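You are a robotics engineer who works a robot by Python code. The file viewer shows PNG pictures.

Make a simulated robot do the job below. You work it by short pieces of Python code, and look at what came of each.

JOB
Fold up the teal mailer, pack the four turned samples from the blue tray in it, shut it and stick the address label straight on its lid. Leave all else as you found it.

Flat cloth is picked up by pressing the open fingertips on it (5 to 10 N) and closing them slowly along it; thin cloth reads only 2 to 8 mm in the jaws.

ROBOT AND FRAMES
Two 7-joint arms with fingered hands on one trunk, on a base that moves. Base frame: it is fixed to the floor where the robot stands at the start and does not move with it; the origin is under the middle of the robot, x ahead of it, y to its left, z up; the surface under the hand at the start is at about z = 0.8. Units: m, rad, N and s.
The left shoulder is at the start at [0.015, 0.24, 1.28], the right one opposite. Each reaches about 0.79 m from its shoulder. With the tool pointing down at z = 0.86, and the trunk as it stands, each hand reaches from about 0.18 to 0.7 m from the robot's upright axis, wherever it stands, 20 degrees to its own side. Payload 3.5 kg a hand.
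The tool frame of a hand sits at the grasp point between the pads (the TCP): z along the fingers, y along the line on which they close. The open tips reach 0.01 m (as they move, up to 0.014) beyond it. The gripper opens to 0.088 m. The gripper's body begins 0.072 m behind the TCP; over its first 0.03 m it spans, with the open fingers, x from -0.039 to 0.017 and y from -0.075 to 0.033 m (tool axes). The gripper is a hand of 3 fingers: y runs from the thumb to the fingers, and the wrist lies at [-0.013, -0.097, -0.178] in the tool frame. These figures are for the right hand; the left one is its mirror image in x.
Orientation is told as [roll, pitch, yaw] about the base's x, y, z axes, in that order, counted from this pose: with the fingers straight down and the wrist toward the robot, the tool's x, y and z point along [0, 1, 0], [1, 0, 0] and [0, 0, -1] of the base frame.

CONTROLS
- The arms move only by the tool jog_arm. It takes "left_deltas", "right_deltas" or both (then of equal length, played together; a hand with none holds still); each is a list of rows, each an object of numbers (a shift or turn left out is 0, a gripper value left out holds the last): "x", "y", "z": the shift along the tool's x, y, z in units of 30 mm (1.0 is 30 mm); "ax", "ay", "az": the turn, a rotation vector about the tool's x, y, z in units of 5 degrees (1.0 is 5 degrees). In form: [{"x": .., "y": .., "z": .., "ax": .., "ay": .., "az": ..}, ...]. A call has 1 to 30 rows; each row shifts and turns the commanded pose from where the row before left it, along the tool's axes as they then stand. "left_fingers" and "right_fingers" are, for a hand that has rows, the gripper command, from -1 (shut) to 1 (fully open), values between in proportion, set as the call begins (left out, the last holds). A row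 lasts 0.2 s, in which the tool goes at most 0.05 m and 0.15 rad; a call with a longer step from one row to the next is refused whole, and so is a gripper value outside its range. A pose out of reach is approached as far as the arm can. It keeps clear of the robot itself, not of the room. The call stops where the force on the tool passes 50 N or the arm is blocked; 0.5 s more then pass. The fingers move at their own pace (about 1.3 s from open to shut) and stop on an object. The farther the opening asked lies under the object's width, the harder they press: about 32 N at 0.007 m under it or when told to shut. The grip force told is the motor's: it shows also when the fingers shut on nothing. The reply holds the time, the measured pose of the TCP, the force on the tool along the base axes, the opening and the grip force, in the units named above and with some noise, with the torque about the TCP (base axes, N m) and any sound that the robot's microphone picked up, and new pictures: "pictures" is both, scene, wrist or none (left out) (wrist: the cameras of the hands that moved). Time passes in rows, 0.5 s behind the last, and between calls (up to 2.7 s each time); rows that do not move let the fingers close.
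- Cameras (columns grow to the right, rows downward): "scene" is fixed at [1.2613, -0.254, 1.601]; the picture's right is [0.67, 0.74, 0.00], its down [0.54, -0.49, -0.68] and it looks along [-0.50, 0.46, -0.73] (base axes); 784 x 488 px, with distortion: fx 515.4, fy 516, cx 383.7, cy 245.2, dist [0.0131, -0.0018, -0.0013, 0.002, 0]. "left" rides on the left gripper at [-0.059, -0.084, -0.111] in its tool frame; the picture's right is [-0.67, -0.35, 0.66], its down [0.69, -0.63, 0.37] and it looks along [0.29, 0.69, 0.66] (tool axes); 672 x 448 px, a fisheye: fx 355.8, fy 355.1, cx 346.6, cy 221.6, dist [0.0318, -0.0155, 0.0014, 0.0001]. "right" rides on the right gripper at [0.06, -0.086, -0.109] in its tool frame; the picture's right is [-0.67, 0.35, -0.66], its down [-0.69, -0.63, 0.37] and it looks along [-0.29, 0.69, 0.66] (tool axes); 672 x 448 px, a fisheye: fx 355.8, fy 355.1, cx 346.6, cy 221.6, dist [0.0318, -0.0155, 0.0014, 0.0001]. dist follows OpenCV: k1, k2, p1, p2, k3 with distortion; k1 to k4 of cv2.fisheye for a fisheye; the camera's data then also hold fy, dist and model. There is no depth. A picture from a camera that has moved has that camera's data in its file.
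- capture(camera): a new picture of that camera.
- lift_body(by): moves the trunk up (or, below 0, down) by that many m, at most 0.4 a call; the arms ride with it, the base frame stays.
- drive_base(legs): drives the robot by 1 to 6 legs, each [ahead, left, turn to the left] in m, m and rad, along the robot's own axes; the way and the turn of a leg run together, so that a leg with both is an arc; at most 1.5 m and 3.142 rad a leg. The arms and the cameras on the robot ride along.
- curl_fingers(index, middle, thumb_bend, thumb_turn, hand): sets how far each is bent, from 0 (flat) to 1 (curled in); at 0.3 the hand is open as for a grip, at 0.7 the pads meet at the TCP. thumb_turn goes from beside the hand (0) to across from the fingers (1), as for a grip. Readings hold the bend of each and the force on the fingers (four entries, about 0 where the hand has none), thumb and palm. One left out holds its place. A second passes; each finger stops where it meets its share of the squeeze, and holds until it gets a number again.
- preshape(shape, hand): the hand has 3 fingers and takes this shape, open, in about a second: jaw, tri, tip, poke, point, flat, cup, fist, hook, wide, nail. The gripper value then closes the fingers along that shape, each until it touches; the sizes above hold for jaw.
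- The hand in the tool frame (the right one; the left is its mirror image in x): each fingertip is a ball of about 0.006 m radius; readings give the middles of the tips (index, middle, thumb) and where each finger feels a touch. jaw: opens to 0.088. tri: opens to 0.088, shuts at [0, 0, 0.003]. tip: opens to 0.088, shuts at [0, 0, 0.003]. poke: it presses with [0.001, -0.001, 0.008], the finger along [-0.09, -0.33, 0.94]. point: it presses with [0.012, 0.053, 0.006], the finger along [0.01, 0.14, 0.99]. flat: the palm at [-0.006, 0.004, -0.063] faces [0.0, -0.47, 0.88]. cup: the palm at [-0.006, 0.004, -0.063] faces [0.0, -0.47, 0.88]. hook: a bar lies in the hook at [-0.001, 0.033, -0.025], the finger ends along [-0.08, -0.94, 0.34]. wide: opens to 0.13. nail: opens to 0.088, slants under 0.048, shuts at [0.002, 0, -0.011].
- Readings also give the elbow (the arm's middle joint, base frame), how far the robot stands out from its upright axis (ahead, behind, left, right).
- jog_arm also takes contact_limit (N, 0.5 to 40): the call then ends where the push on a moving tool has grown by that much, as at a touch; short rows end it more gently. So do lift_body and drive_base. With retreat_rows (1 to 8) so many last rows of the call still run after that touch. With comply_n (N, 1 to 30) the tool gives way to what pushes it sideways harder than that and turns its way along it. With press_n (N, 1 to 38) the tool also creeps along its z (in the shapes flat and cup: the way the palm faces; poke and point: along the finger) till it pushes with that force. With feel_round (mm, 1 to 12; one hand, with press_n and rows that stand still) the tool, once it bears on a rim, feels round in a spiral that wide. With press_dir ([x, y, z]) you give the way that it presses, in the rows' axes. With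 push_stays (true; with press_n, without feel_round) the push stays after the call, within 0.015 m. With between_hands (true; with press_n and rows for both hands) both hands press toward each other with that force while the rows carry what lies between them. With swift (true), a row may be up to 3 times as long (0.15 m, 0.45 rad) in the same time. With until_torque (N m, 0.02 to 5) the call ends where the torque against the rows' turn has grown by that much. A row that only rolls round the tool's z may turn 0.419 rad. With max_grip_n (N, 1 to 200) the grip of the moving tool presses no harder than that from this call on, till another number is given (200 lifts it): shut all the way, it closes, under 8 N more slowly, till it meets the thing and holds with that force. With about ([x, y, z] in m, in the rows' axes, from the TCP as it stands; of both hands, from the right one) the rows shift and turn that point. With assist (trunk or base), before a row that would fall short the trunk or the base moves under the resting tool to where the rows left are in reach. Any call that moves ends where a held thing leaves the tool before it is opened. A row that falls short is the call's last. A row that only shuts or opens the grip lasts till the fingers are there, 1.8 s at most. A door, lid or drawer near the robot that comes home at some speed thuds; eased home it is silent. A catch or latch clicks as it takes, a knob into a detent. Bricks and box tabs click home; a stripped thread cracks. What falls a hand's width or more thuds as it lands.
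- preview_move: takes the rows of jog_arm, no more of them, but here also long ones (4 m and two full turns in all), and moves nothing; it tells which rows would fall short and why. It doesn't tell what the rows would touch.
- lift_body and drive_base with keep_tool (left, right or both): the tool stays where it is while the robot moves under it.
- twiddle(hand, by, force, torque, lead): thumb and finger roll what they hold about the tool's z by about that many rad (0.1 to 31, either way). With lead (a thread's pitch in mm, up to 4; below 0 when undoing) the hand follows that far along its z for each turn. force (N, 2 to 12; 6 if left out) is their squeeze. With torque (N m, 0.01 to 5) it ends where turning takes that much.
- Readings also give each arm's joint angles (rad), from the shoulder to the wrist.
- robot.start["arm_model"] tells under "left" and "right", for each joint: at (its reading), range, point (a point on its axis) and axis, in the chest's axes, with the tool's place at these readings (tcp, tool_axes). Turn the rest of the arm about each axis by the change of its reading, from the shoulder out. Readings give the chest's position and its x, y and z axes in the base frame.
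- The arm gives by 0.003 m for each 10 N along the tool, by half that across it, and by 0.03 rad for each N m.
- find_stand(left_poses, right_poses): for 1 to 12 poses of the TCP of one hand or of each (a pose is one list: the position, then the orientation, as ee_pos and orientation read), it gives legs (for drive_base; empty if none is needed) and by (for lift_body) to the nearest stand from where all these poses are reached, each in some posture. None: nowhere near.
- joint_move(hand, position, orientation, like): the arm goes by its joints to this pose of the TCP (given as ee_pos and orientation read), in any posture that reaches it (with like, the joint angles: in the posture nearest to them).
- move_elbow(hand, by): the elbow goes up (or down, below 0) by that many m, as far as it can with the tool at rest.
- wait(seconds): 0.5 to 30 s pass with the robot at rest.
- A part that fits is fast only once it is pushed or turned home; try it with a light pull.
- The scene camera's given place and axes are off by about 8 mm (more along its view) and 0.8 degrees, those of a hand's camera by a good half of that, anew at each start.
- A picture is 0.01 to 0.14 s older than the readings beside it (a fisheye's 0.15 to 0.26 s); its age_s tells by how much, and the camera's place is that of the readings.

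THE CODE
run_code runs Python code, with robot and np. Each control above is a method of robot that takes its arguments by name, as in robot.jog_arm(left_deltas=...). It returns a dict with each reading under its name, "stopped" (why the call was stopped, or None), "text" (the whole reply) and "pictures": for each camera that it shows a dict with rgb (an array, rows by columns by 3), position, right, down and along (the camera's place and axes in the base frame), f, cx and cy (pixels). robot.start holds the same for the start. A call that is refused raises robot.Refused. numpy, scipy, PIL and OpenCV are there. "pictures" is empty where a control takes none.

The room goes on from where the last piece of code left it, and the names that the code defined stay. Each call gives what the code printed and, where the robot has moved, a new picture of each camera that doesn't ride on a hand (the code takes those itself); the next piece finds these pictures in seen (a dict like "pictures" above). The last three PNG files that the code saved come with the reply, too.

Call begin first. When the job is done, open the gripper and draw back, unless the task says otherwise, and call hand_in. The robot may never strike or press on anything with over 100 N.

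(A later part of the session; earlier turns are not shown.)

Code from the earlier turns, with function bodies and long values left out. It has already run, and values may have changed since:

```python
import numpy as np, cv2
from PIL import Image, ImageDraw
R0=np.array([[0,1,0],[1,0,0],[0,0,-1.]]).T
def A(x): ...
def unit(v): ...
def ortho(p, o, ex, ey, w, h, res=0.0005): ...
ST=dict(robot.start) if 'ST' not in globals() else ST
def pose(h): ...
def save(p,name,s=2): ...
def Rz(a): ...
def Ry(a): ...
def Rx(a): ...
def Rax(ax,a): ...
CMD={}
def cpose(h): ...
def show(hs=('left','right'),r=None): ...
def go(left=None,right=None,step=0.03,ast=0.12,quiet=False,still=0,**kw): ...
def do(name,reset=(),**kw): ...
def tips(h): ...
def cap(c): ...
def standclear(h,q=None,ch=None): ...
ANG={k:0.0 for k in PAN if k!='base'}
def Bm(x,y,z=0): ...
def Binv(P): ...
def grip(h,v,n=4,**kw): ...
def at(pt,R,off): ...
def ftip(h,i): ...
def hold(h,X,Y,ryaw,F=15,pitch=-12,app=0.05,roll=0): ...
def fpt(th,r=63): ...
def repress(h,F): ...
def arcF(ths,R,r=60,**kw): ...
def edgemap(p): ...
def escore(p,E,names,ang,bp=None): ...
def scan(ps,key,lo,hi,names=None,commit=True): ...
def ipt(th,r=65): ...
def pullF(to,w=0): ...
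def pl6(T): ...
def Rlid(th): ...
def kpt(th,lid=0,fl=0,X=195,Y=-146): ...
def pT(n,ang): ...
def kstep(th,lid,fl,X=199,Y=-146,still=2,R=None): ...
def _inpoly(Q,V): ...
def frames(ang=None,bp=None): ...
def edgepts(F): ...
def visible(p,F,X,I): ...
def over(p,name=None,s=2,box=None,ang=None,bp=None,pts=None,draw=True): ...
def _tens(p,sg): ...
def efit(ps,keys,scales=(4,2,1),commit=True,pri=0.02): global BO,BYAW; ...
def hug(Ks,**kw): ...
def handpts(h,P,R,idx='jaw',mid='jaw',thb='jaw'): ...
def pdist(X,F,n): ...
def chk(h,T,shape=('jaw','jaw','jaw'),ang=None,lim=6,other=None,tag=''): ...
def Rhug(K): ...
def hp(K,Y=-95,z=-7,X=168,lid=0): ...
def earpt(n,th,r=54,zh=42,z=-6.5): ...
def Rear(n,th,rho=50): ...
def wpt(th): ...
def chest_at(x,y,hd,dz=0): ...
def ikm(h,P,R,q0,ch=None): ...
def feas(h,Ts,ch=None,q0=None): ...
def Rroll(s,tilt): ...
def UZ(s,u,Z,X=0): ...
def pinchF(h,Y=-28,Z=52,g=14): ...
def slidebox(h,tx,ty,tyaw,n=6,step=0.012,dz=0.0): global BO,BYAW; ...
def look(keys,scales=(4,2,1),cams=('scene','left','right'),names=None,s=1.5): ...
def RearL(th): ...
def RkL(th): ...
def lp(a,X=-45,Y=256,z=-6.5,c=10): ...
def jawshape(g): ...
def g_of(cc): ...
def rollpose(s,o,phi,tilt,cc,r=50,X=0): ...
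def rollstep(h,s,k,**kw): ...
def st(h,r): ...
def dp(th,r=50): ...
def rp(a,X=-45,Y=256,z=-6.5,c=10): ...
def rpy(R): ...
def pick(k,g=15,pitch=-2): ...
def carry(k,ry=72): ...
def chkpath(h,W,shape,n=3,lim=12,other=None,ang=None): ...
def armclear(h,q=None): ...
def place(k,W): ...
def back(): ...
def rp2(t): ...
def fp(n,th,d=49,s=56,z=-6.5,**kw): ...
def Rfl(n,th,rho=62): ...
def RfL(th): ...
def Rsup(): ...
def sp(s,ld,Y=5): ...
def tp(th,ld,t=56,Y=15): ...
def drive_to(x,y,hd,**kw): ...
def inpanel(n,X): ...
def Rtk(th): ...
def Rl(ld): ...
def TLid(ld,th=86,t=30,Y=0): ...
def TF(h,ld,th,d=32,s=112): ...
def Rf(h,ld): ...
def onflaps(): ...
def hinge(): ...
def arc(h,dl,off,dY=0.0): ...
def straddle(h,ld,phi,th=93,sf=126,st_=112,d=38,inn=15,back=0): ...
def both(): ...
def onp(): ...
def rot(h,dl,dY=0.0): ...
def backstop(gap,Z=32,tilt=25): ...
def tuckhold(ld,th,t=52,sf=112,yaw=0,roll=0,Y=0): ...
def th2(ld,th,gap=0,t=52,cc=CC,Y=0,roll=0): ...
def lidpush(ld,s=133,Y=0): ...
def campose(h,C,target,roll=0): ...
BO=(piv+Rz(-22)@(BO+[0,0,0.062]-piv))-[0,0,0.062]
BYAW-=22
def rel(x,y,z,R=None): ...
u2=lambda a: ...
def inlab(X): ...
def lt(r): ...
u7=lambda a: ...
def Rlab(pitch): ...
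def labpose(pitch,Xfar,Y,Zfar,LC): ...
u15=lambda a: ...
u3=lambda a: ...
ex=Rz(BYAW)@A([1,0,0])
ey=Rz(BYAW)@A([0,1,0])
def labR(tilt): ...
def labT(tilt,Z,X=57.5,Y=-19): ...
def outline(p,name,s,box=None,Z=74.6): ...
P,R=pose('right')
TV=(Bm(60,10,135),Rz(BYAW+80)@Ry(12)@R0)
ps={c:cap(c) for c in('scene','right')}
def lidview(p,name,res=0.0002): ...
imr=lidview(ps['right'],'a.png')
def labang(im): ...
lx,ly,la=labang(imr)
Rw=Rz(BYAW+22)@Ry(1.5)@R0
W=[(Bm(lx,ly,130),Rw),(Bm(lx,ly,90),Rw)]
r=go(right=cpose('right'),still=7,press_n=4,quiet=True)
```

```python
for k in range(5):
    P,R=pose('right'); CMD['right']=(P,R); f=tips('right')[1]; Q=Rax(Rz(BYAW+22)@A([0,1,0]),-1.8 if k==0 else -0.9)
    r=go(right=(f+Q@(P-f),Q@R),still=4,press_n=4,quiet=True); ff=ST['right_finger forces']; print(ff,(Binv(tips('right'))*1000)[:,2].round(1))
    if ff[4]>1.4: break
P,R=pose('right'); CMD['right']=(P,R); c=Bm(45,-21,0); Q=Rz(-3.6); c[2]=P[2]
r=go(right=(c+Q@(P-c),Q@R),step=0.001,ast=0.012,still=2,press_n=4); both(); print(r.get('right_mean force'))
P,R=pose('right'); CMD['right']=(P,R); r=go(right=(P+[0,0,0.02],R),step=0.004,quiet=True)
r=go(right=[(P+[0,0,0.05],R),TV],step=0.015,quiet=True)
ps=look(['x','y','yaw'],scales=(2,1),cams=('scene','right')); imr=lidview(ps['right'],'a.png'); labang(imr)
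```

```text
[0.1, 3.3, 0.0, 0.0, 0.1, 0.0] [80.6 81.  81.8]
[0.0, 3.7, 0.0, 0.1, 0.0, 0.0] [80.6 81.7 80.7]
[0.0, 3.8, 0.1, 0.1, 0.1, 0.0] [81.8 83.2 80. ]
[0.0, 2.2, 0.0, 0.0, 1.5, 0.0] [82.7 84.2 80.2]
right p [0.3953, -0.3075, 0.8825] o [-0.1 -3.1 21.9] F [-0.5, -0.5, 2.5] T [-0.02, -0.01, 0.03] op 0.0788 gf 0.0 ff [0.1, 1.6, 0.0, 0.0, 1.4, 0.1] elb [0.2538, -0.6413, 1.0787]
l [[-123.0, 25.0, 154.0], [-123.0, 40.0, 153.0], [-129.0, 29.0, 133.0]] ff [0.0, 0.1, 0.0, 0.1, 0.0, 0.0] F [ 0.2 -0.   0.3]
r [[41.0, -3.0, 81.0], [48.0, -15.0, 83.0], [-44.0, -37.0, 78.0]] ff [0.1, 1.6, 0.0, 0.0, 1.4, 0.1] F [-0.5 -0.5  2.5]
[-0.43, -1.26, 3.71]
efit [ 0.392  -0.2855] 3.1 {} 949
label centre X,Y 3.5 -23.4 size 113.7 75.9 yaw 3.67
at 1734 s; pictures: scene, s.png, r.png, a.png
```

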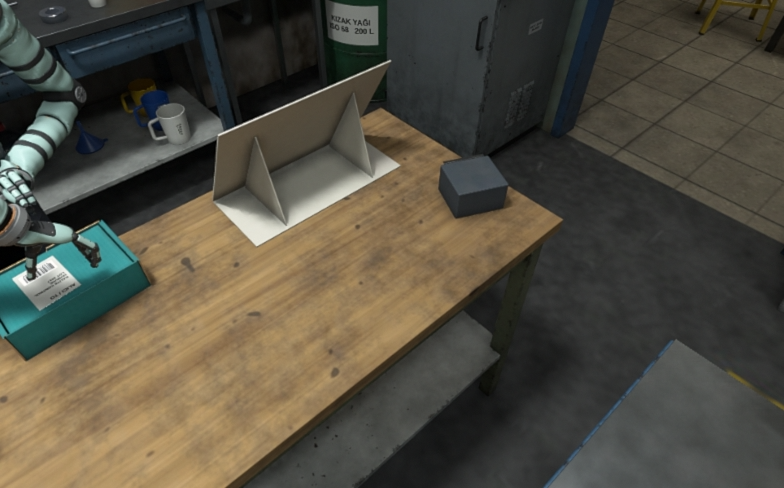

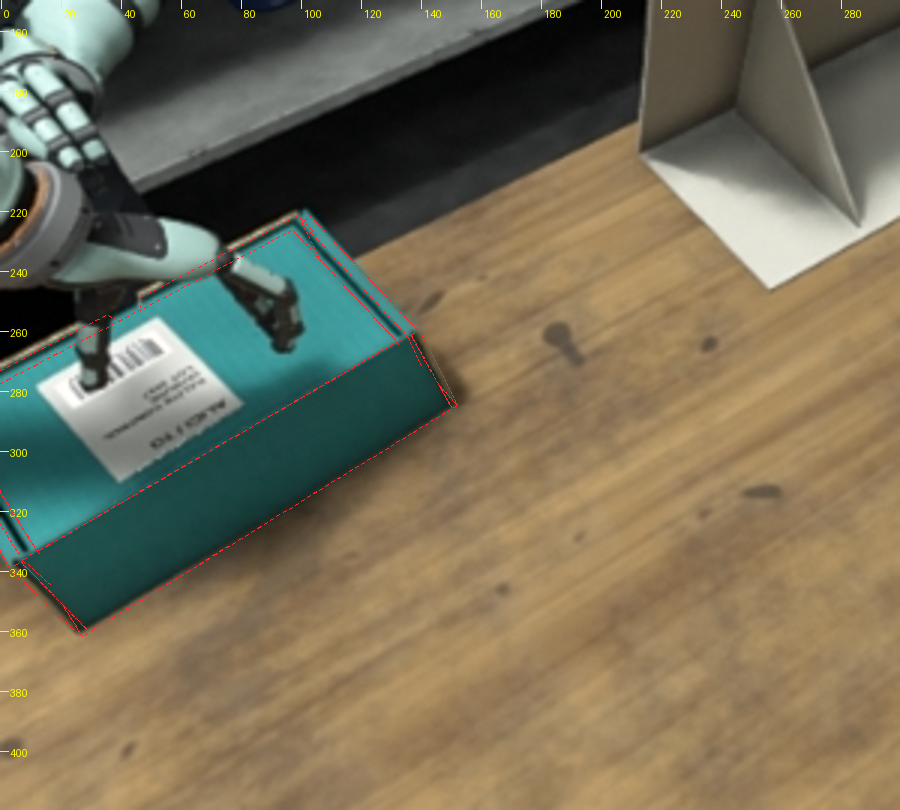

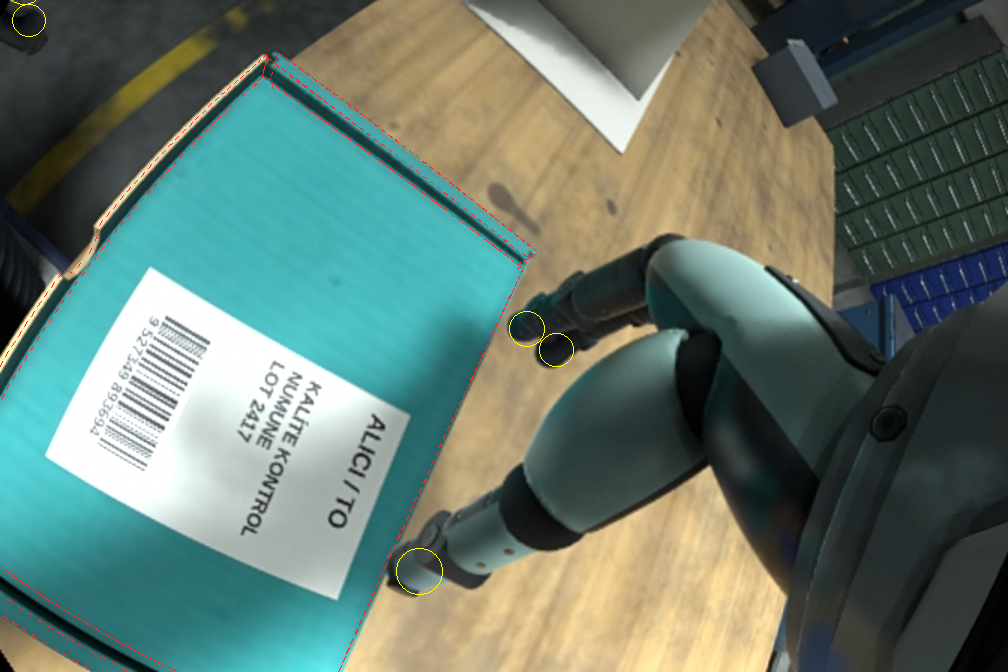

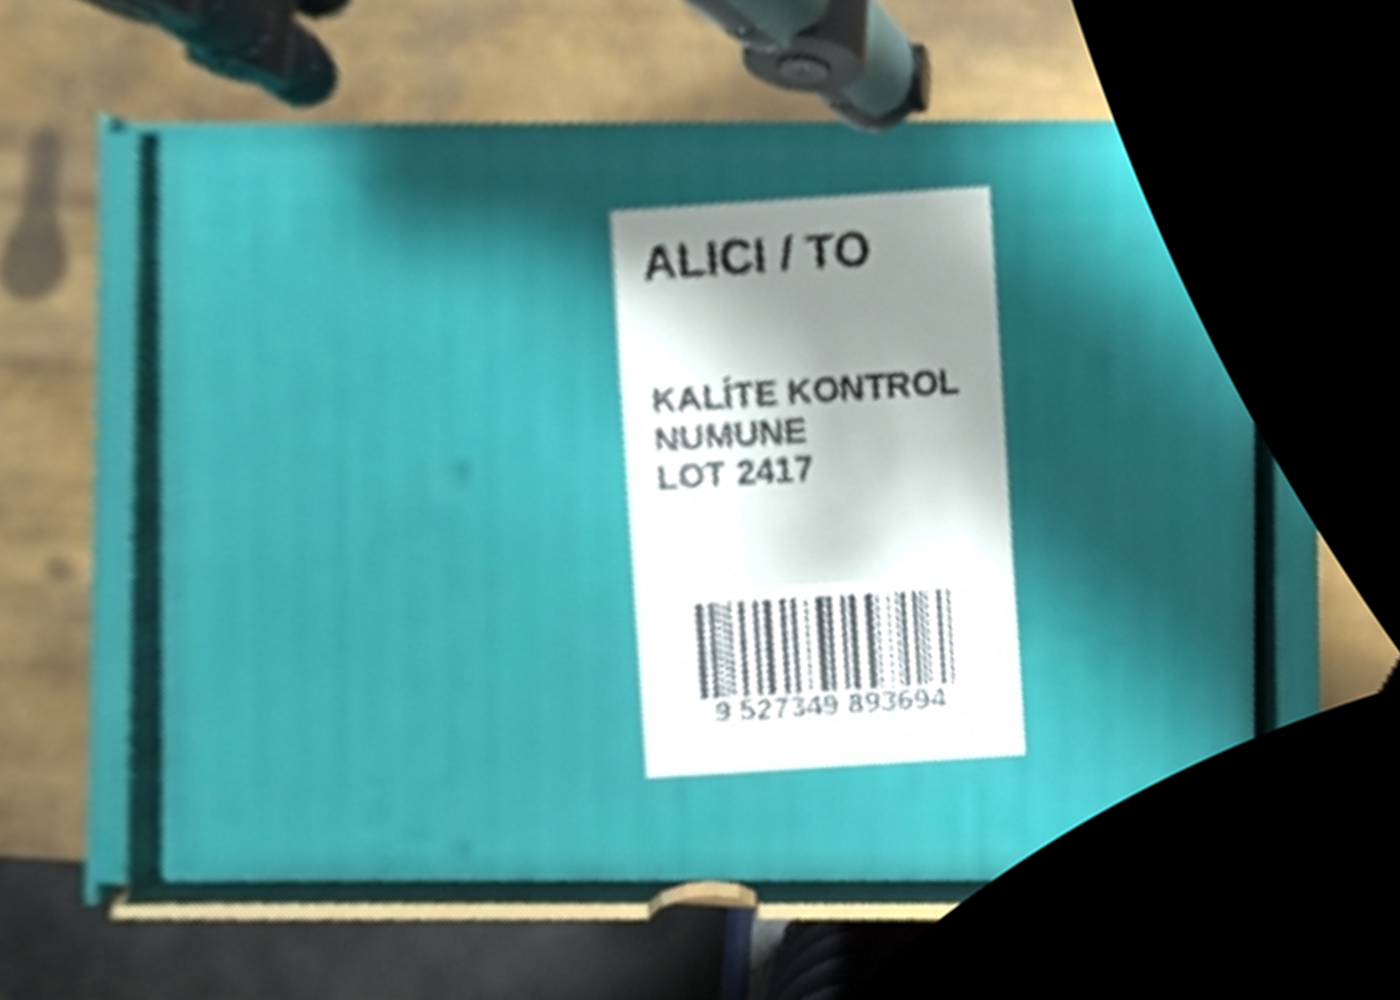

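```python
ex=Rz(BYAW)@A([1,0,0]); ey=Rz(BYAW)@A([0,1,0])
r=grip('right',g_of(46),5); offt=ftip('right',2)
Rw=Rz(BYAW+25)@Ry(-14)@R0
r=go(right=[at(Bm(-42,-28,125),Rw,offt),at(Bm(-42,-28,84),Rw,offt)],step=0.015,still=1,quiet=True); assert not r['short'] and not r['stopped']
dn=(Rw.T@A([0,0,-1.])).tolist()
r=go(right=cpose('right'),still=8,press_n=3.5,press_dir=dn,quiet=True); print((Binv(tips('right'))*1000)[2].round(1),ST['right_finger forces'],r.get('right_mean force'))
for k in range(3):
    P,R=pose('right'); CMD['right']=(P,R)
    r=go(right=(P+0.003*ey,R),step=0.001,still=2,press_n=3.5,press_dir=dn,quiet=True); print((Binv(tips('right'))*1000)[2].round(1),ST['right_finger forces'],r.get('right_mean force'))
P,R=pose('right'); CMD['right']=(P,R); r=go(right=(P+[0,0,0.02],R),step=0.004,quiet=True)
r=go(right=[(P+[0,0,0.05],R),TV],step=0.015,quiet=True)
ps=look(['x','y','yaw'],scales=(2,1),cams=('scene','right')); imr=lidview(ps['right'],'a.png'); labang(imr)
```

```text
[-42.8 -28.4  81.8] [0.1, 0.1, 0.0, 0.0, 3.2, 0.1] [-0.27, -0.11, 2.99]
[-42.6 -25.1  79.9] [0.1, 0.0, 0.0, 0.0, 3.5, 0.0] [0.32, -1.19, 3.49]
[-43.1 -21.   80.5] [0.1, 0.0, 0.1, 0.0, 1.2, 0.1] [-0.2, -0.53, 1.67]
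[-43.9 -19.9  80.5] [0.0, 0.0, 0.0, 0.1, 4.0, 0.1] [-0.24, -0.81, 3.89]
efit [ 0.392 -0.285] 3.0 {} 906
label centre X,Y 3.8 -23.6 size 115.0 76.7 yaw 3.71
at 1750 s; pictures: scene, s.png, r.png, a.png
```

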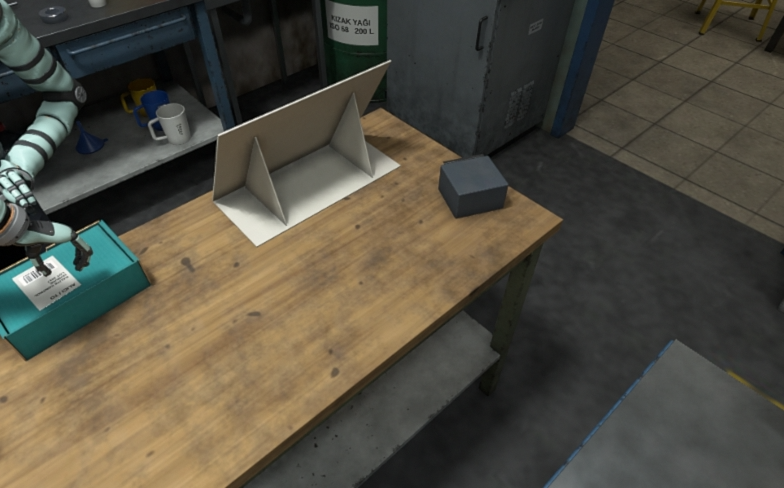

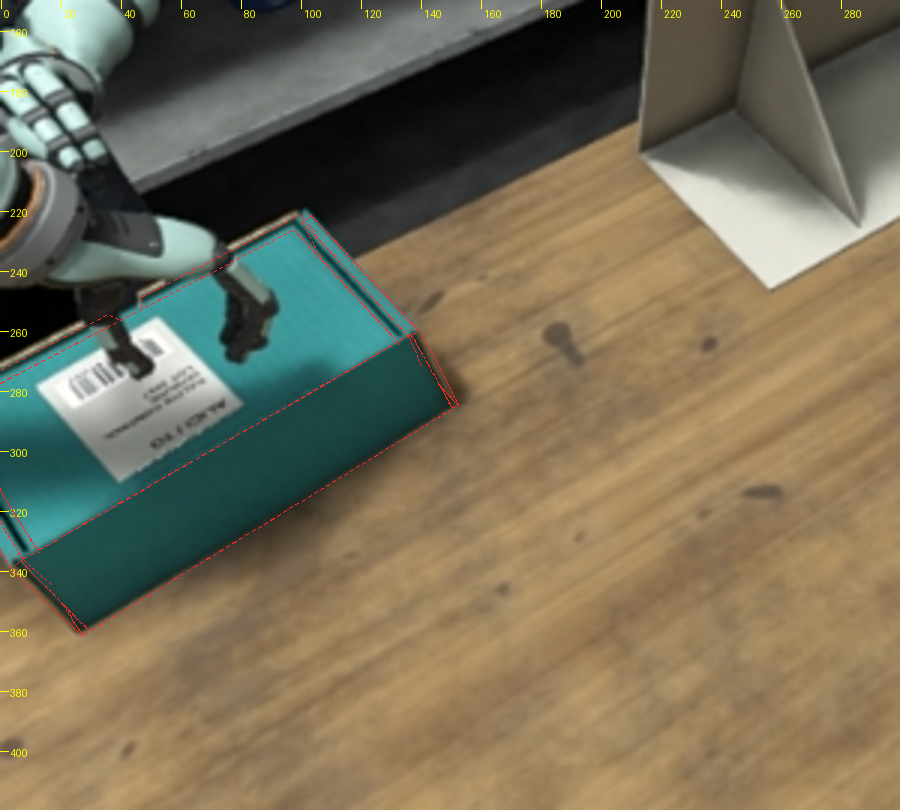

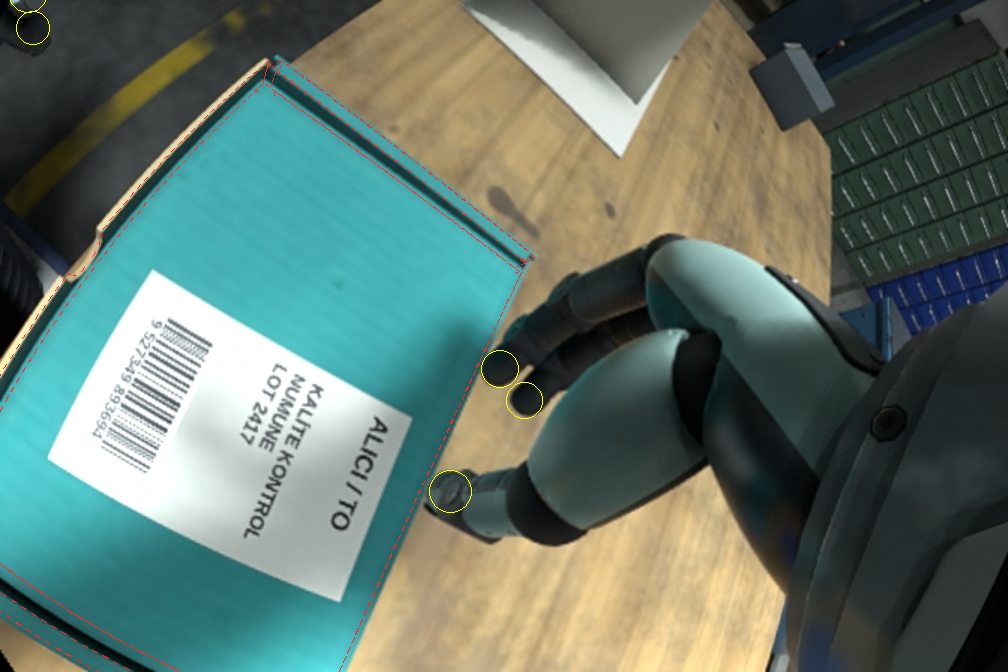

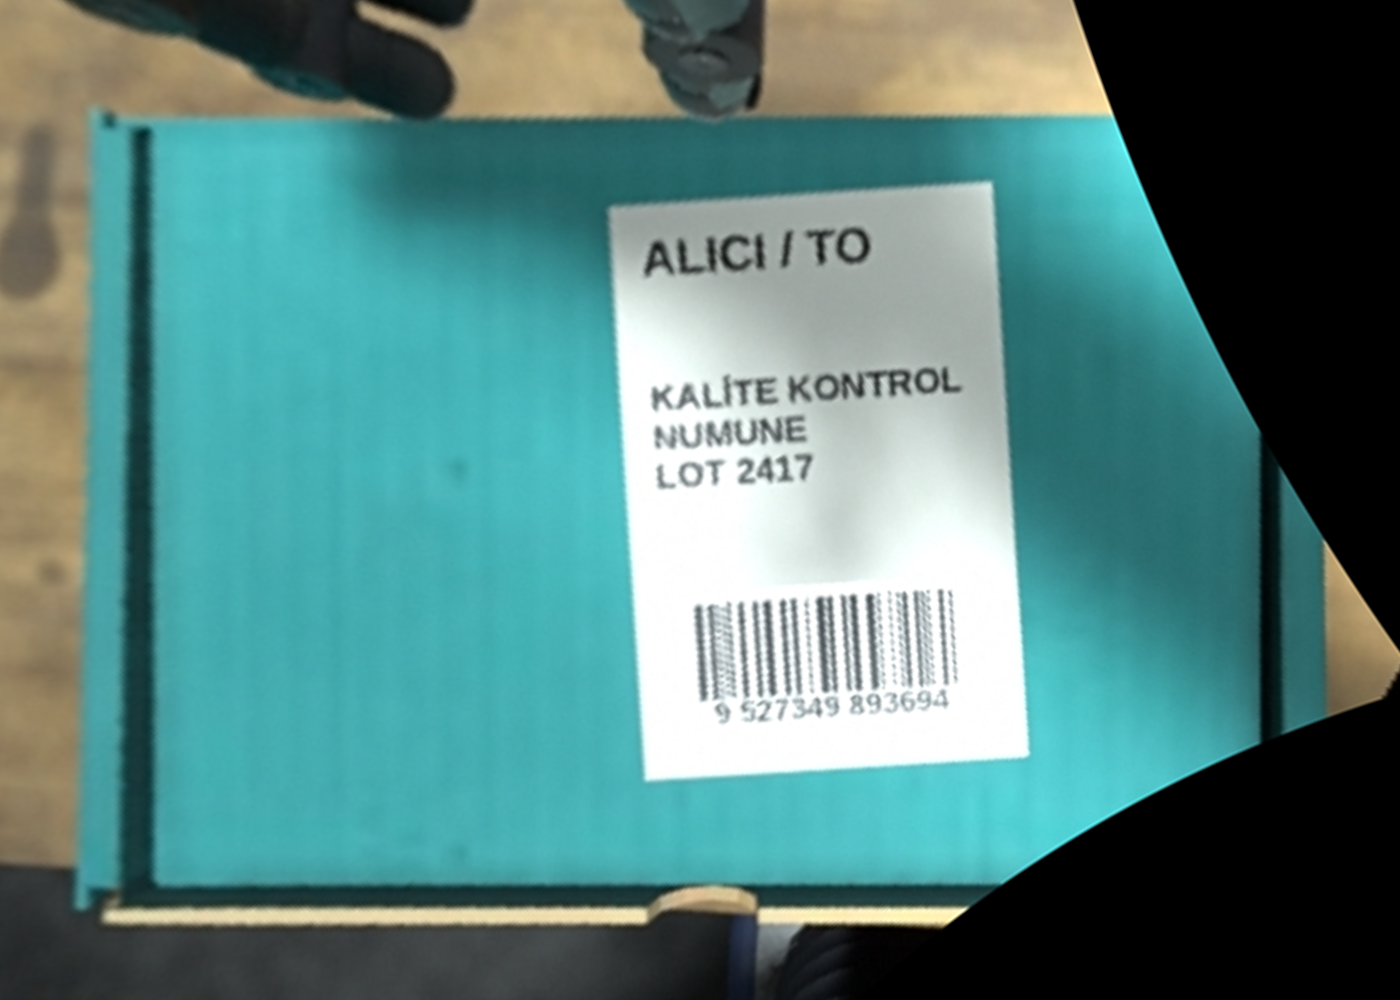

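```python
P,R=cpose('left'); r=go(left=(P+[-0.02,0.06,0.03],R),step=0.02,quiet=True)
Rpr=Rz(BYAW+3.5+80)@R0; g6=g_of(52); r=grip('right',g6,4)
print(feas('right',[(Bm(x,-23,84),Rpr) for x in(45,3,-36)]))
for X in (44,4,-36):
    Y=-23.5+0.061*(X-3.5); Z=74.7-(57.5-X)*0.026
    r=go(right=[(Bm(X,Y,Z+28),Rpr),(Bm(X,Y,Z+13),Rpr)],step=0.012,still=1,quiet=True); assert not r['short'] and not r['stopped']
    r=go(right=cpose('right'),still=8,press_n=4,quiet=True)
    r=go(right=cpose('right'),still=12,press_n=11,quiet=True); print(X,(Binv(tips('right'))*1000).round().tolist(),ST['right_finger forces'],r.get('right_mean force'))
    P,R=pose('right'); CMD['right']=(P,R); r=go(right=(P+[0,0,0.02],R),step=0.005,quiet=True)
r=go(right=[(P+[0,0,0.05],R),TV],step=0.015,quiet=True)
ps=look(['x','y','yaw','lid'],scales=(2,1),cams=('scene','right','left')); imr=lidview(ps['right'],'a.png'); labang(imr)
```

```text
0/0.62j2 0/0.70j2 0/0.76j2
44 [[42.0, 5.0, 82.0], [56.0, 4.0, 82.0], [41.0, -48.0, 83.0]] [0.0, 7.3, 0.1, 0.0, 3.3, 0.1] [0.8, 0.33, 10.53]
4 [[4.0, 3.0, 81.0], [17.0, -0.0, 81.0], [3.0, -50.0, 82.0]] [0.1, 9.1, 0.0, 0.0, 1.6, 0.0] [-0.05, 0.21, 10.31]
-36 [[-40.0, 0.0, 81.0], [-27.0, -2.0, 80.0], [-42.0, -52.0, 80.0]] [0.0, 7.5, 0.0, 0.0, 4.6, 0.1] [-1.64, 0.11, 10.52]
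efit [ 0.3938 -0.2846] 3.2 {'lid': 88.4} 1268
label centre X,Y 3.1 -22.7 size 114.2 76.2 yaw 3.55
at 1779 s; pictures: scene, r.png, l.png, a.png
```

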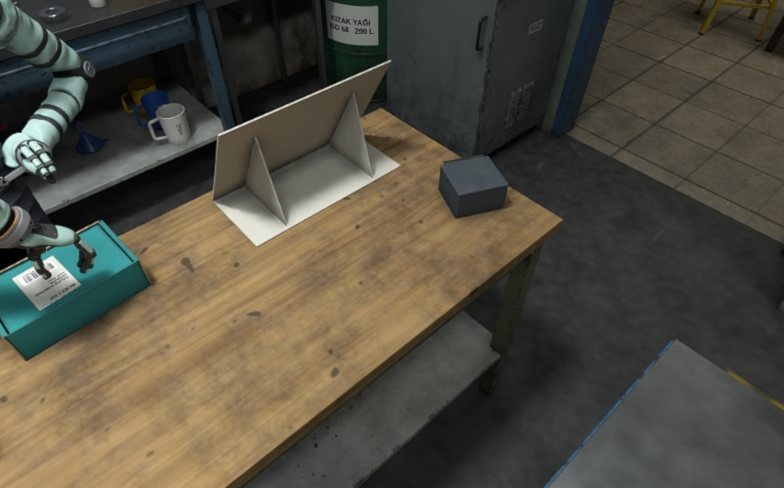

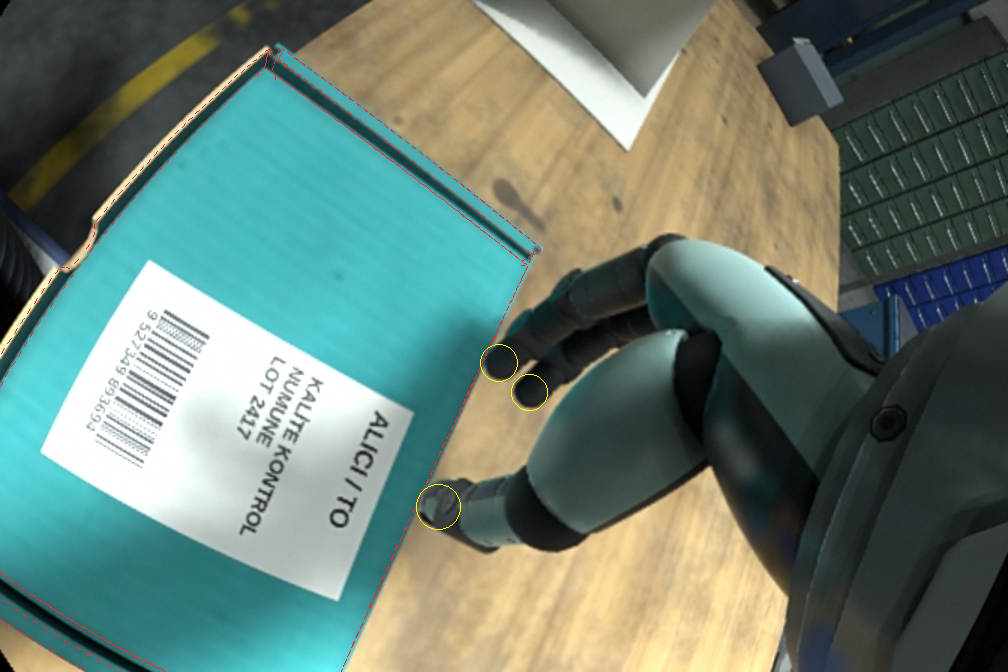

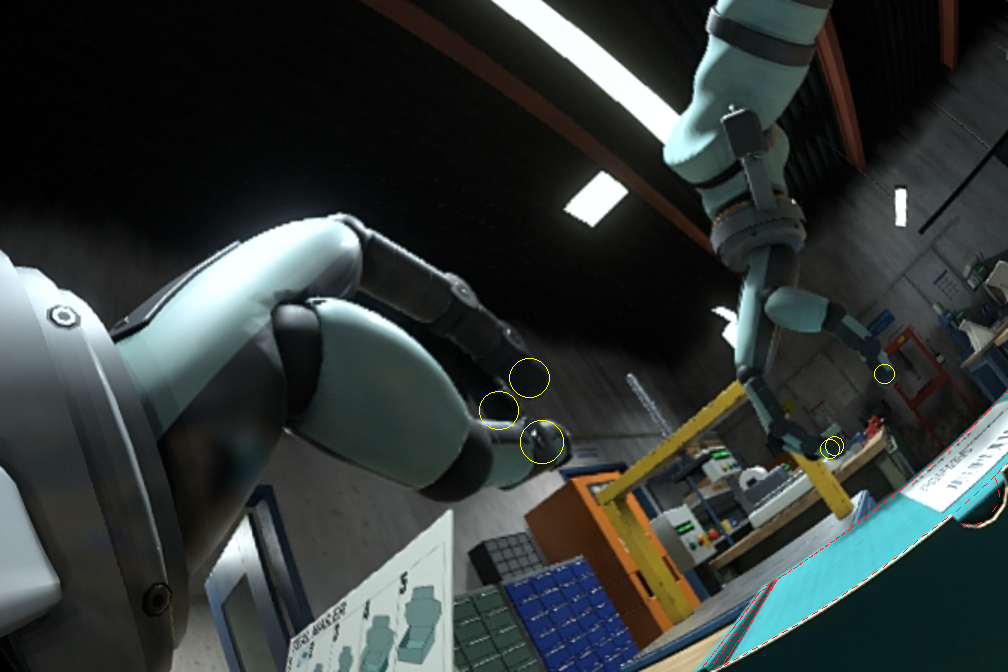

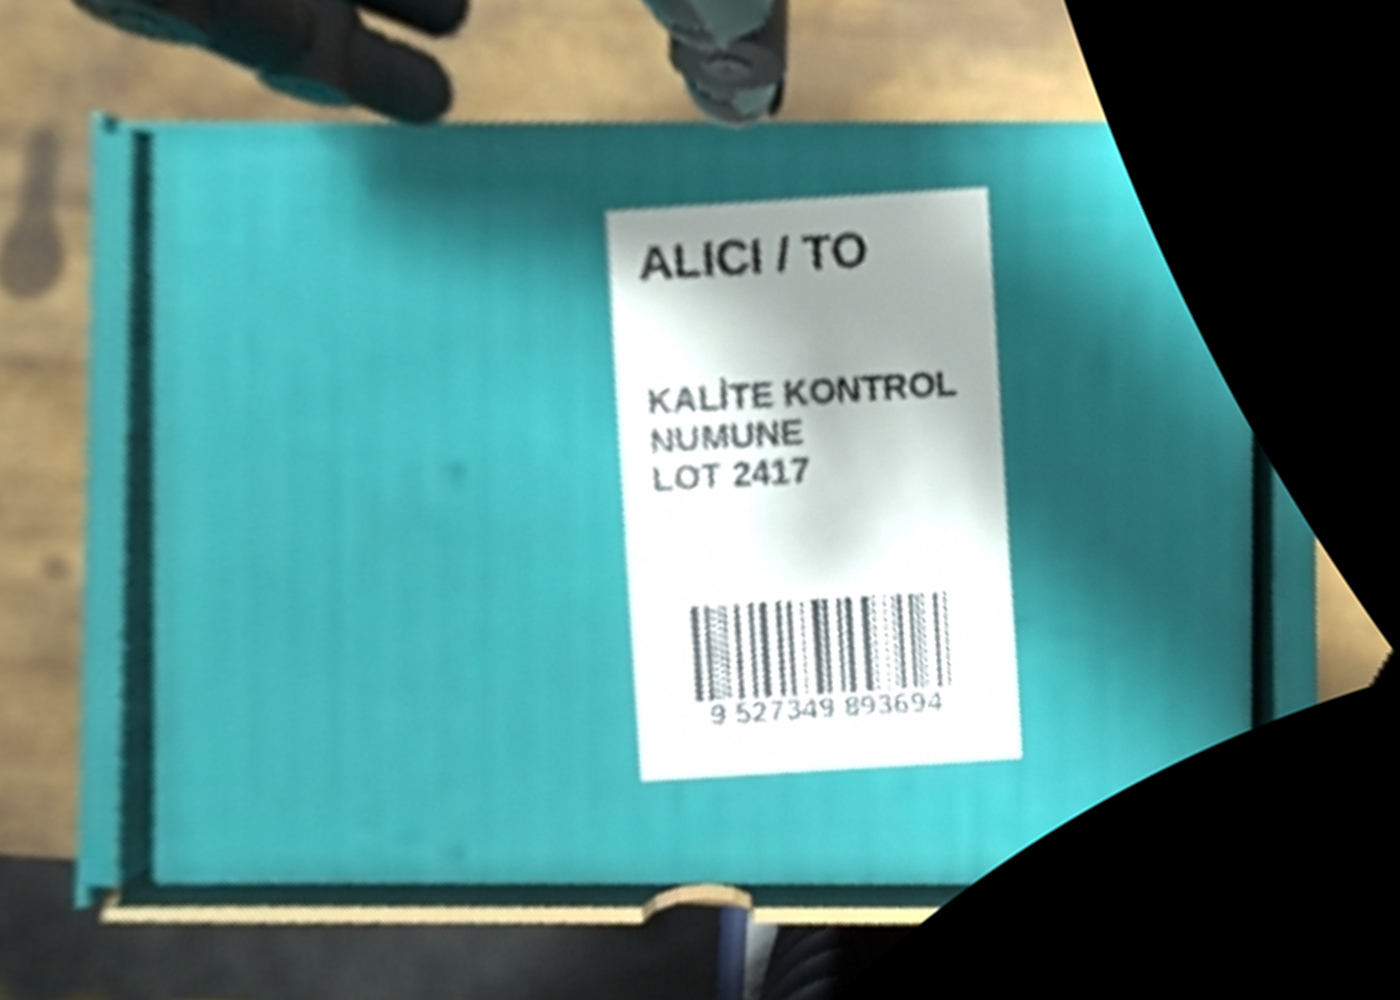

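```python
ex=Rz(BYAW)@A([1,0,0]); ey=Rz(BYAW)@A([0,1,0]); ANG.update(lid=89.3)
g4=-0.6
r=go(left=cpose('left'),right=cpose('right'),left_fingers=g4,right_fingers=g4,still=4,quiet=True,max_grip_n=20)
ofl=(ftip('left',0)+ftip('left',1))/2; ofr=(ftip('right',0)+ftip('right',1))/2
RL_=Rz(BYAW-8)@Ry(-35)@R0; RR_=Rz(BYAW+8)@Ry(-35)@R0
WL=[at(Bm(-112,80,130),RL_,ofl),at(Bm(-100,80,45),RL_,ofl)]
WR=[(Bm(-20,-70,150),Rz(BYAW+45)@Ry(-15)@R0),at(Bm(-112,-80,130),RR_,ofr),at(Bm(-100,-80,45),RR_,ofr)]
print(feas('left',WL),'|',feas('right',WR)); chkpath('left',WL,jawshape(g4),lim=15,other=(WR[-1],jawshape(g4))); chkpath('right',WR,jawshape(g4),lim=15,other=(WL[-1],jawshape(g4)))
ch=chest_at(0.03,-0.36,0,0); D=A([0.31,0.045,0])
print(feas('left',[(WL[-1][0]+D*a,RL_) for a in(0.35,0.7,1)],ch),'|',feas('right',[(WR[-1][0]+D*a,RR_) for a in(0.35,0.7,1)],ch))
r=go(left=WL,step=0.02); assert not r['short'] and not r['stopped']
r=go(right=WR,step=0.02); assert not r['short'] and not r['stopped']; both()
```

```text
6/0.02j4/s23 0/0.30j4/s21 | 0/0.57j4 0/0.32j4 0/0.58j4
{'middle2-F': (12, 1), 'index2-F': (14, 1), 'middle1-F': (14, 1)}
{'middle2-F': (12, 2), 'index2-F': (14, 2), 'middle1-F': (13, 2)}
0/0.29j4/s18 0/0.52j4/s14 0/0.81j4/s8 | 0/0.51j4 0/0.73j2 0/0.65j2
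  >> left hand out of reach, approached as far as the arm can: row 7 (row 7: joint 4 at its end (1 is at the shoulder); short by 0.006 m and 0.087 rad)
left p [0.2634, -0.2111, 0.9308] o [ -0.2 -39.6  -3.7] F [0.4, 0.4, 0.9] T [0.0, 0.04, 0.01] op 0.0195 gf 0.1 ff [0.1, 0.0, 0.0, 0.0, 0.0, 0.0] elb [-0.1751, -0.0582, 0.9505]
Traceback (most recent call last):
  File "code242", line 11, in <module>
    r=go(left=WL,step=0.02); assert not r['short'] and not r['stopped']
                                    ^^^^^^^^^^^^^^^^^^^^^^^^^^^^^^^^^^^
AssertionError
at 1783 s; pictures: scene
```

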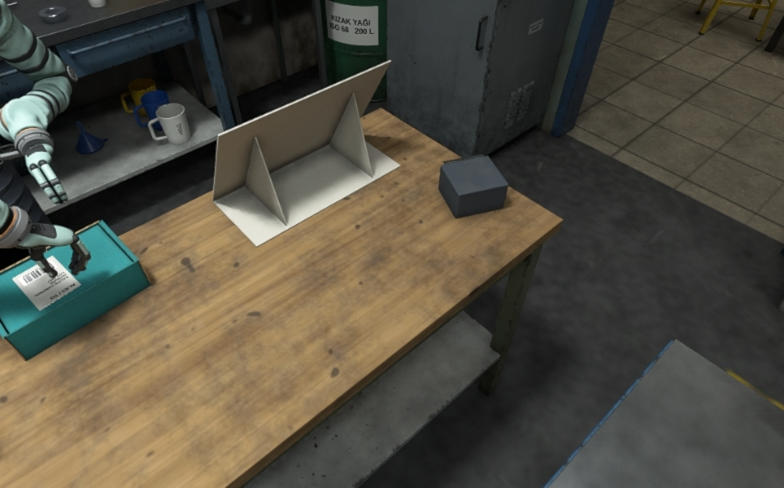

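```python
P,R=cpose('left')
r=go(left=[(P+[0.005,0,-0.06],R),WL[1]],step=0.02); assert not r['short'] and not r['stopped']
r=go(right=WR,step=0.02); assert not r['short'] and not r['stopped']; both()
TLp=at(Bm(-86,80,45),RL_,ofl); TRp=at(Bm(-86,-80,45),RR_,ofr)
r=go(left=TLp,right=TRp,step=0.005,quiet=True); both()
D=A([0.16,0.02,0])
r=go(left=(TLp[0]+D,RL_),right=(TRp[0]+D,RR_),step=0.01); assert not r['short'] and not r['stopped']; print(standclear('left'))
BO=BO+D; ps=look(['x','y','yaw'],scales=(8,4,2,1)); both()
```

```text
left p [0.2743, -0.2132, 0.8395] o [  0.2 -35.   -4.8] F [-0.2, -0.4, 0.1] T [0.04, 0.03, -0.01] op 0.0195 gf 0.0 ff [0.0, 0.0, 0.0, 0.1, 0.0, 0.0] elb [-0.1695, -0.0725, 0.9442]
right p [0.2852, -0.3716, 0.8389] o [ -0.2 -34.9  11.3] F [-0.3, 0.1, -0.2] T [0.0, 0.0, -0.02] op 0.0168 gf 0.1 ff [0.2, 0.1, 0.0, 0.0, 0.0, 0.1] elb [0.0729, -0.7036, 0.9279]
l [[-104.0, 70.0, 45.0], [-101.0, 85.0, 46.0], [-127.0, 79.0, 30.0]] ff [0.0, 0.1, 0.0, 0.0, 0.0, 0.0] F [-0.1 -0.4  0.1]
r [[-101.0, -74.0, 44.0], [-98.0, -88.0, 44.0], [-124.0, -82.0, 27.0]] ff [0.2, 0.1, 0.0, 0.0, 0.0, 0.1] F [-0.3  0.1 -0.2]
l [[-89.0, 73.0, 43.0], [-87.0, 87.0, 44.0], [-112.0, 81.0, 28.0]] ff [0.1, 0.1, 0.0, 0.0, 0.1, 0.1] F [1.1 0.9 0.6]
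r [[-86.0, -72.0, 44.0], [-84.0, -86.0, 44.0], [-109.0, -80.0, 27.0]] ff [0.0, 1.3, 0.0, 0.0, 0.0, 0.0] F [-1.   0.1 -0.4]
left p [0.4487, -0.1887, 0.8389] o [  0.2 -35.   -4.9] F [-0.9, -0.4, -0.9] T [0.02, 0.05, 0.05] op 0.0195 gf 0.0 ff [0.0, 0.9, 0.0, 0.0, 0.1, 0.1] elb [0.0045, -0.0448, 0.9278]
right p [0.4605, -0.3507, 0.8387] o [ -0.1 -34.8  11.3] F [-1.2, 0.3, 0.1] T [0.01, -0.01, 0.03] op 0.0171 gf 0.0 ff [0.0, 0.7, 0.0, 0.0, 0.1, 0.1] elb [0.1775, -0.6577, 0.9835]
0.168
efit [ 0.5628 -0.2656] 3.8 {} 1212
l [[-97.0, 76.0, 45.0], [-94.0, 91.0, 45.0], [-120.0, 85.0, 29.0]] ff [0.1, 1.0, 0.1, 0.0, 0.0, 0.0] F [-1.5 -0.9 -0.1]
r [[-96.0, -71.0, 43.0], [-93.0, -85.0, 44.0], [-119.0, -79.0, 27.0]] ff [0.0, 0.6, 0.0, 0.0, 0.0, 0.0] F [-0.7  1.4 -1. ]
at 1795 s; pictures: scene, s.png, l.png, r.png
```

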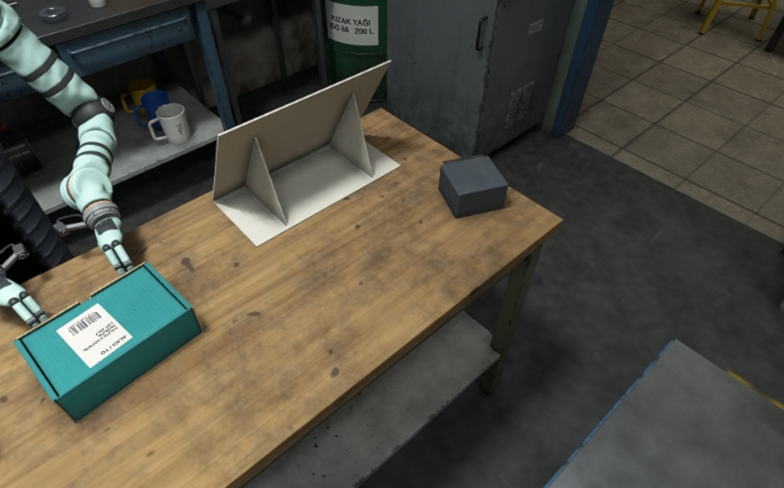

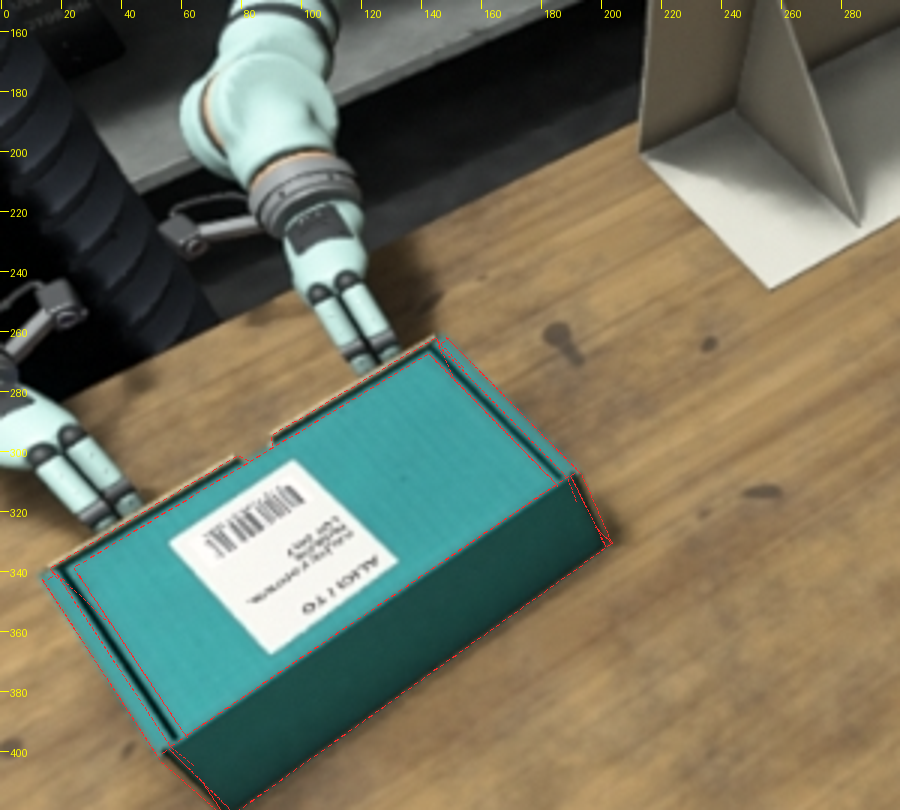

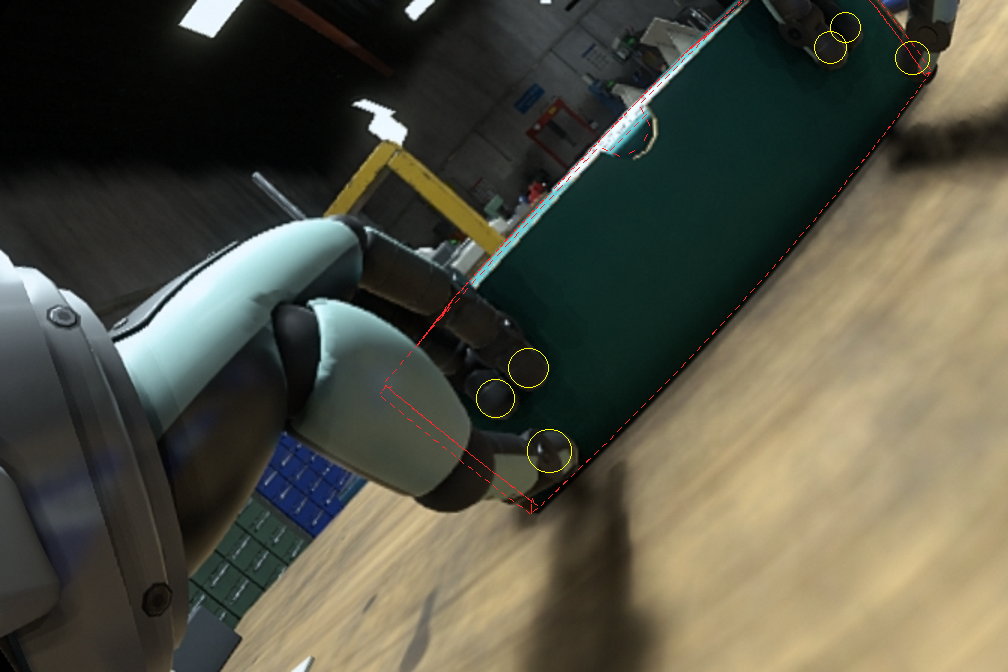

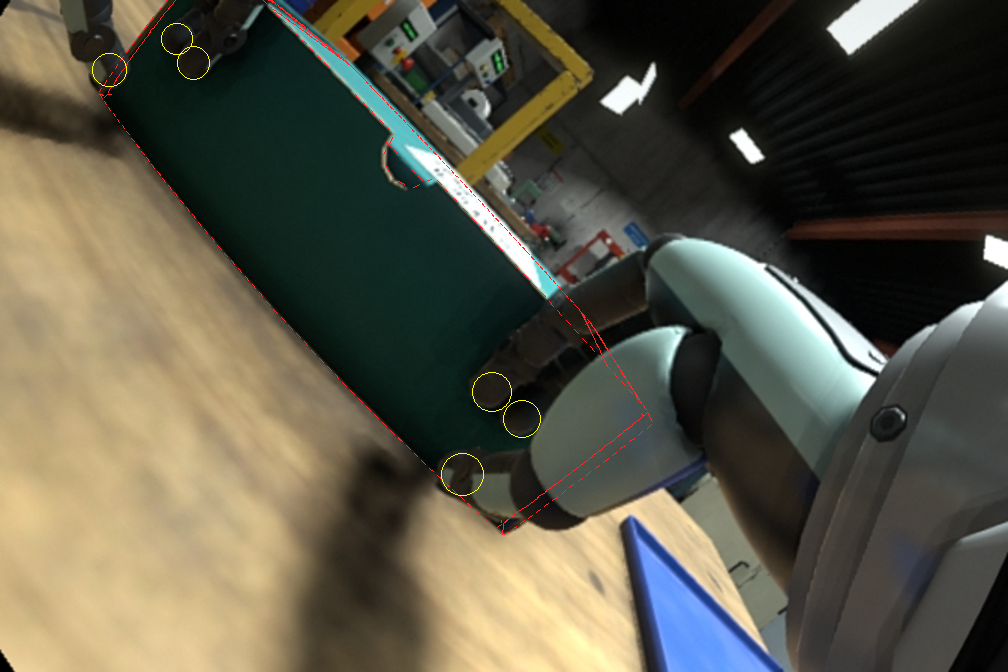

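```python
PL,RL=cpose('left'); PR,RR=cpose('right')
r=go(left=(PL+[-0.012,0,0],RL),right=(PR+[-0.012,0,0],RR),step=0.006,quiet=True)
r=drive_to(0.0,-0.39,0,keep_tool='both')
D=A([0.145,0.02,0]); print(feas('left',[(PL+D,RL)]),feas('right',[(PR+D,RR)]))
r=go(left=[(PL,RL),(PL+D,RL)],right=[(PR,RR),(PR+D,RR)],step=0.01); print(standclear('left'))
BO=BO+D
PL,RL=cpose('left'); PR,RR=cpose('right')
r=go(left=[(PL+[-0.025,0,0],RL),(PL+[-0.09,-0.01,0.09],RL)],right=[(PR+[-0.025,0,0],RR),(PR+[-0.09,-0.02,0.09],RR)],step=0.015); print(standclear('left'))
ps=look(['x','y','yaw'],scales=(8,4,2,1)); save(ps['scene'],'s.png',2)
```

```text
[-0.0001, -0.3825, 0.003] None
0/0.83j2/s11 0/0.57j2
left p [0.5944, -0.171, 0.8381] o [  0.2 -35.   -4.9] F [0.1, -1.1, 0.0] T [0.02, 0.0, 0.02] op 0.02 gf 0.0 ff [0.0, 0.2, 0.0, 0.1, 0.0, 0.1] elb [0.1454, -0.0415, 0.9414]
right p [0.6052, -0.3293, 0.8384] o [  0.1 -35.3  10.9] F [0.1, -0.7, -0.6] T [-0.01, -0.01, 0.0] op 0.0177 gf 0.1 ff [0.0, 0.6, 0.1, 0.0, 0.1, 0.1] elb [0.2819, -0.6106, 1.0124]
0.115
left p [0.5043, -0.1812, 0.9288] o [  0.2 -35.   -5. ] F [0.2, -0.4, 1.1] T [-0.01, 0.0, -0.04] op 0.02 gf 0.0 ff [0.0, 0.0, 0.0, 0.0, 0.1, 0.0] elb [0.0887, -0.0119, 0.9348]
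right p [0.5142, -0.3488, 0.9289] o [  0.1 -35.3  10.9] F [-0.1, -0.2, 0.5] T [-0.02, 0.0, 0.0] op 0.0173 gf 0.1 ff [0.0, 0.1, 0.1, 0.0, 0.2, 0.0] elb [0.2561, -0.6717, 0.988]
0.162
efit [ 0.7098 -0.2491] 3.8 {} 1938
at 1806 s; pictures: scene, l.png, r.png, s.png
```

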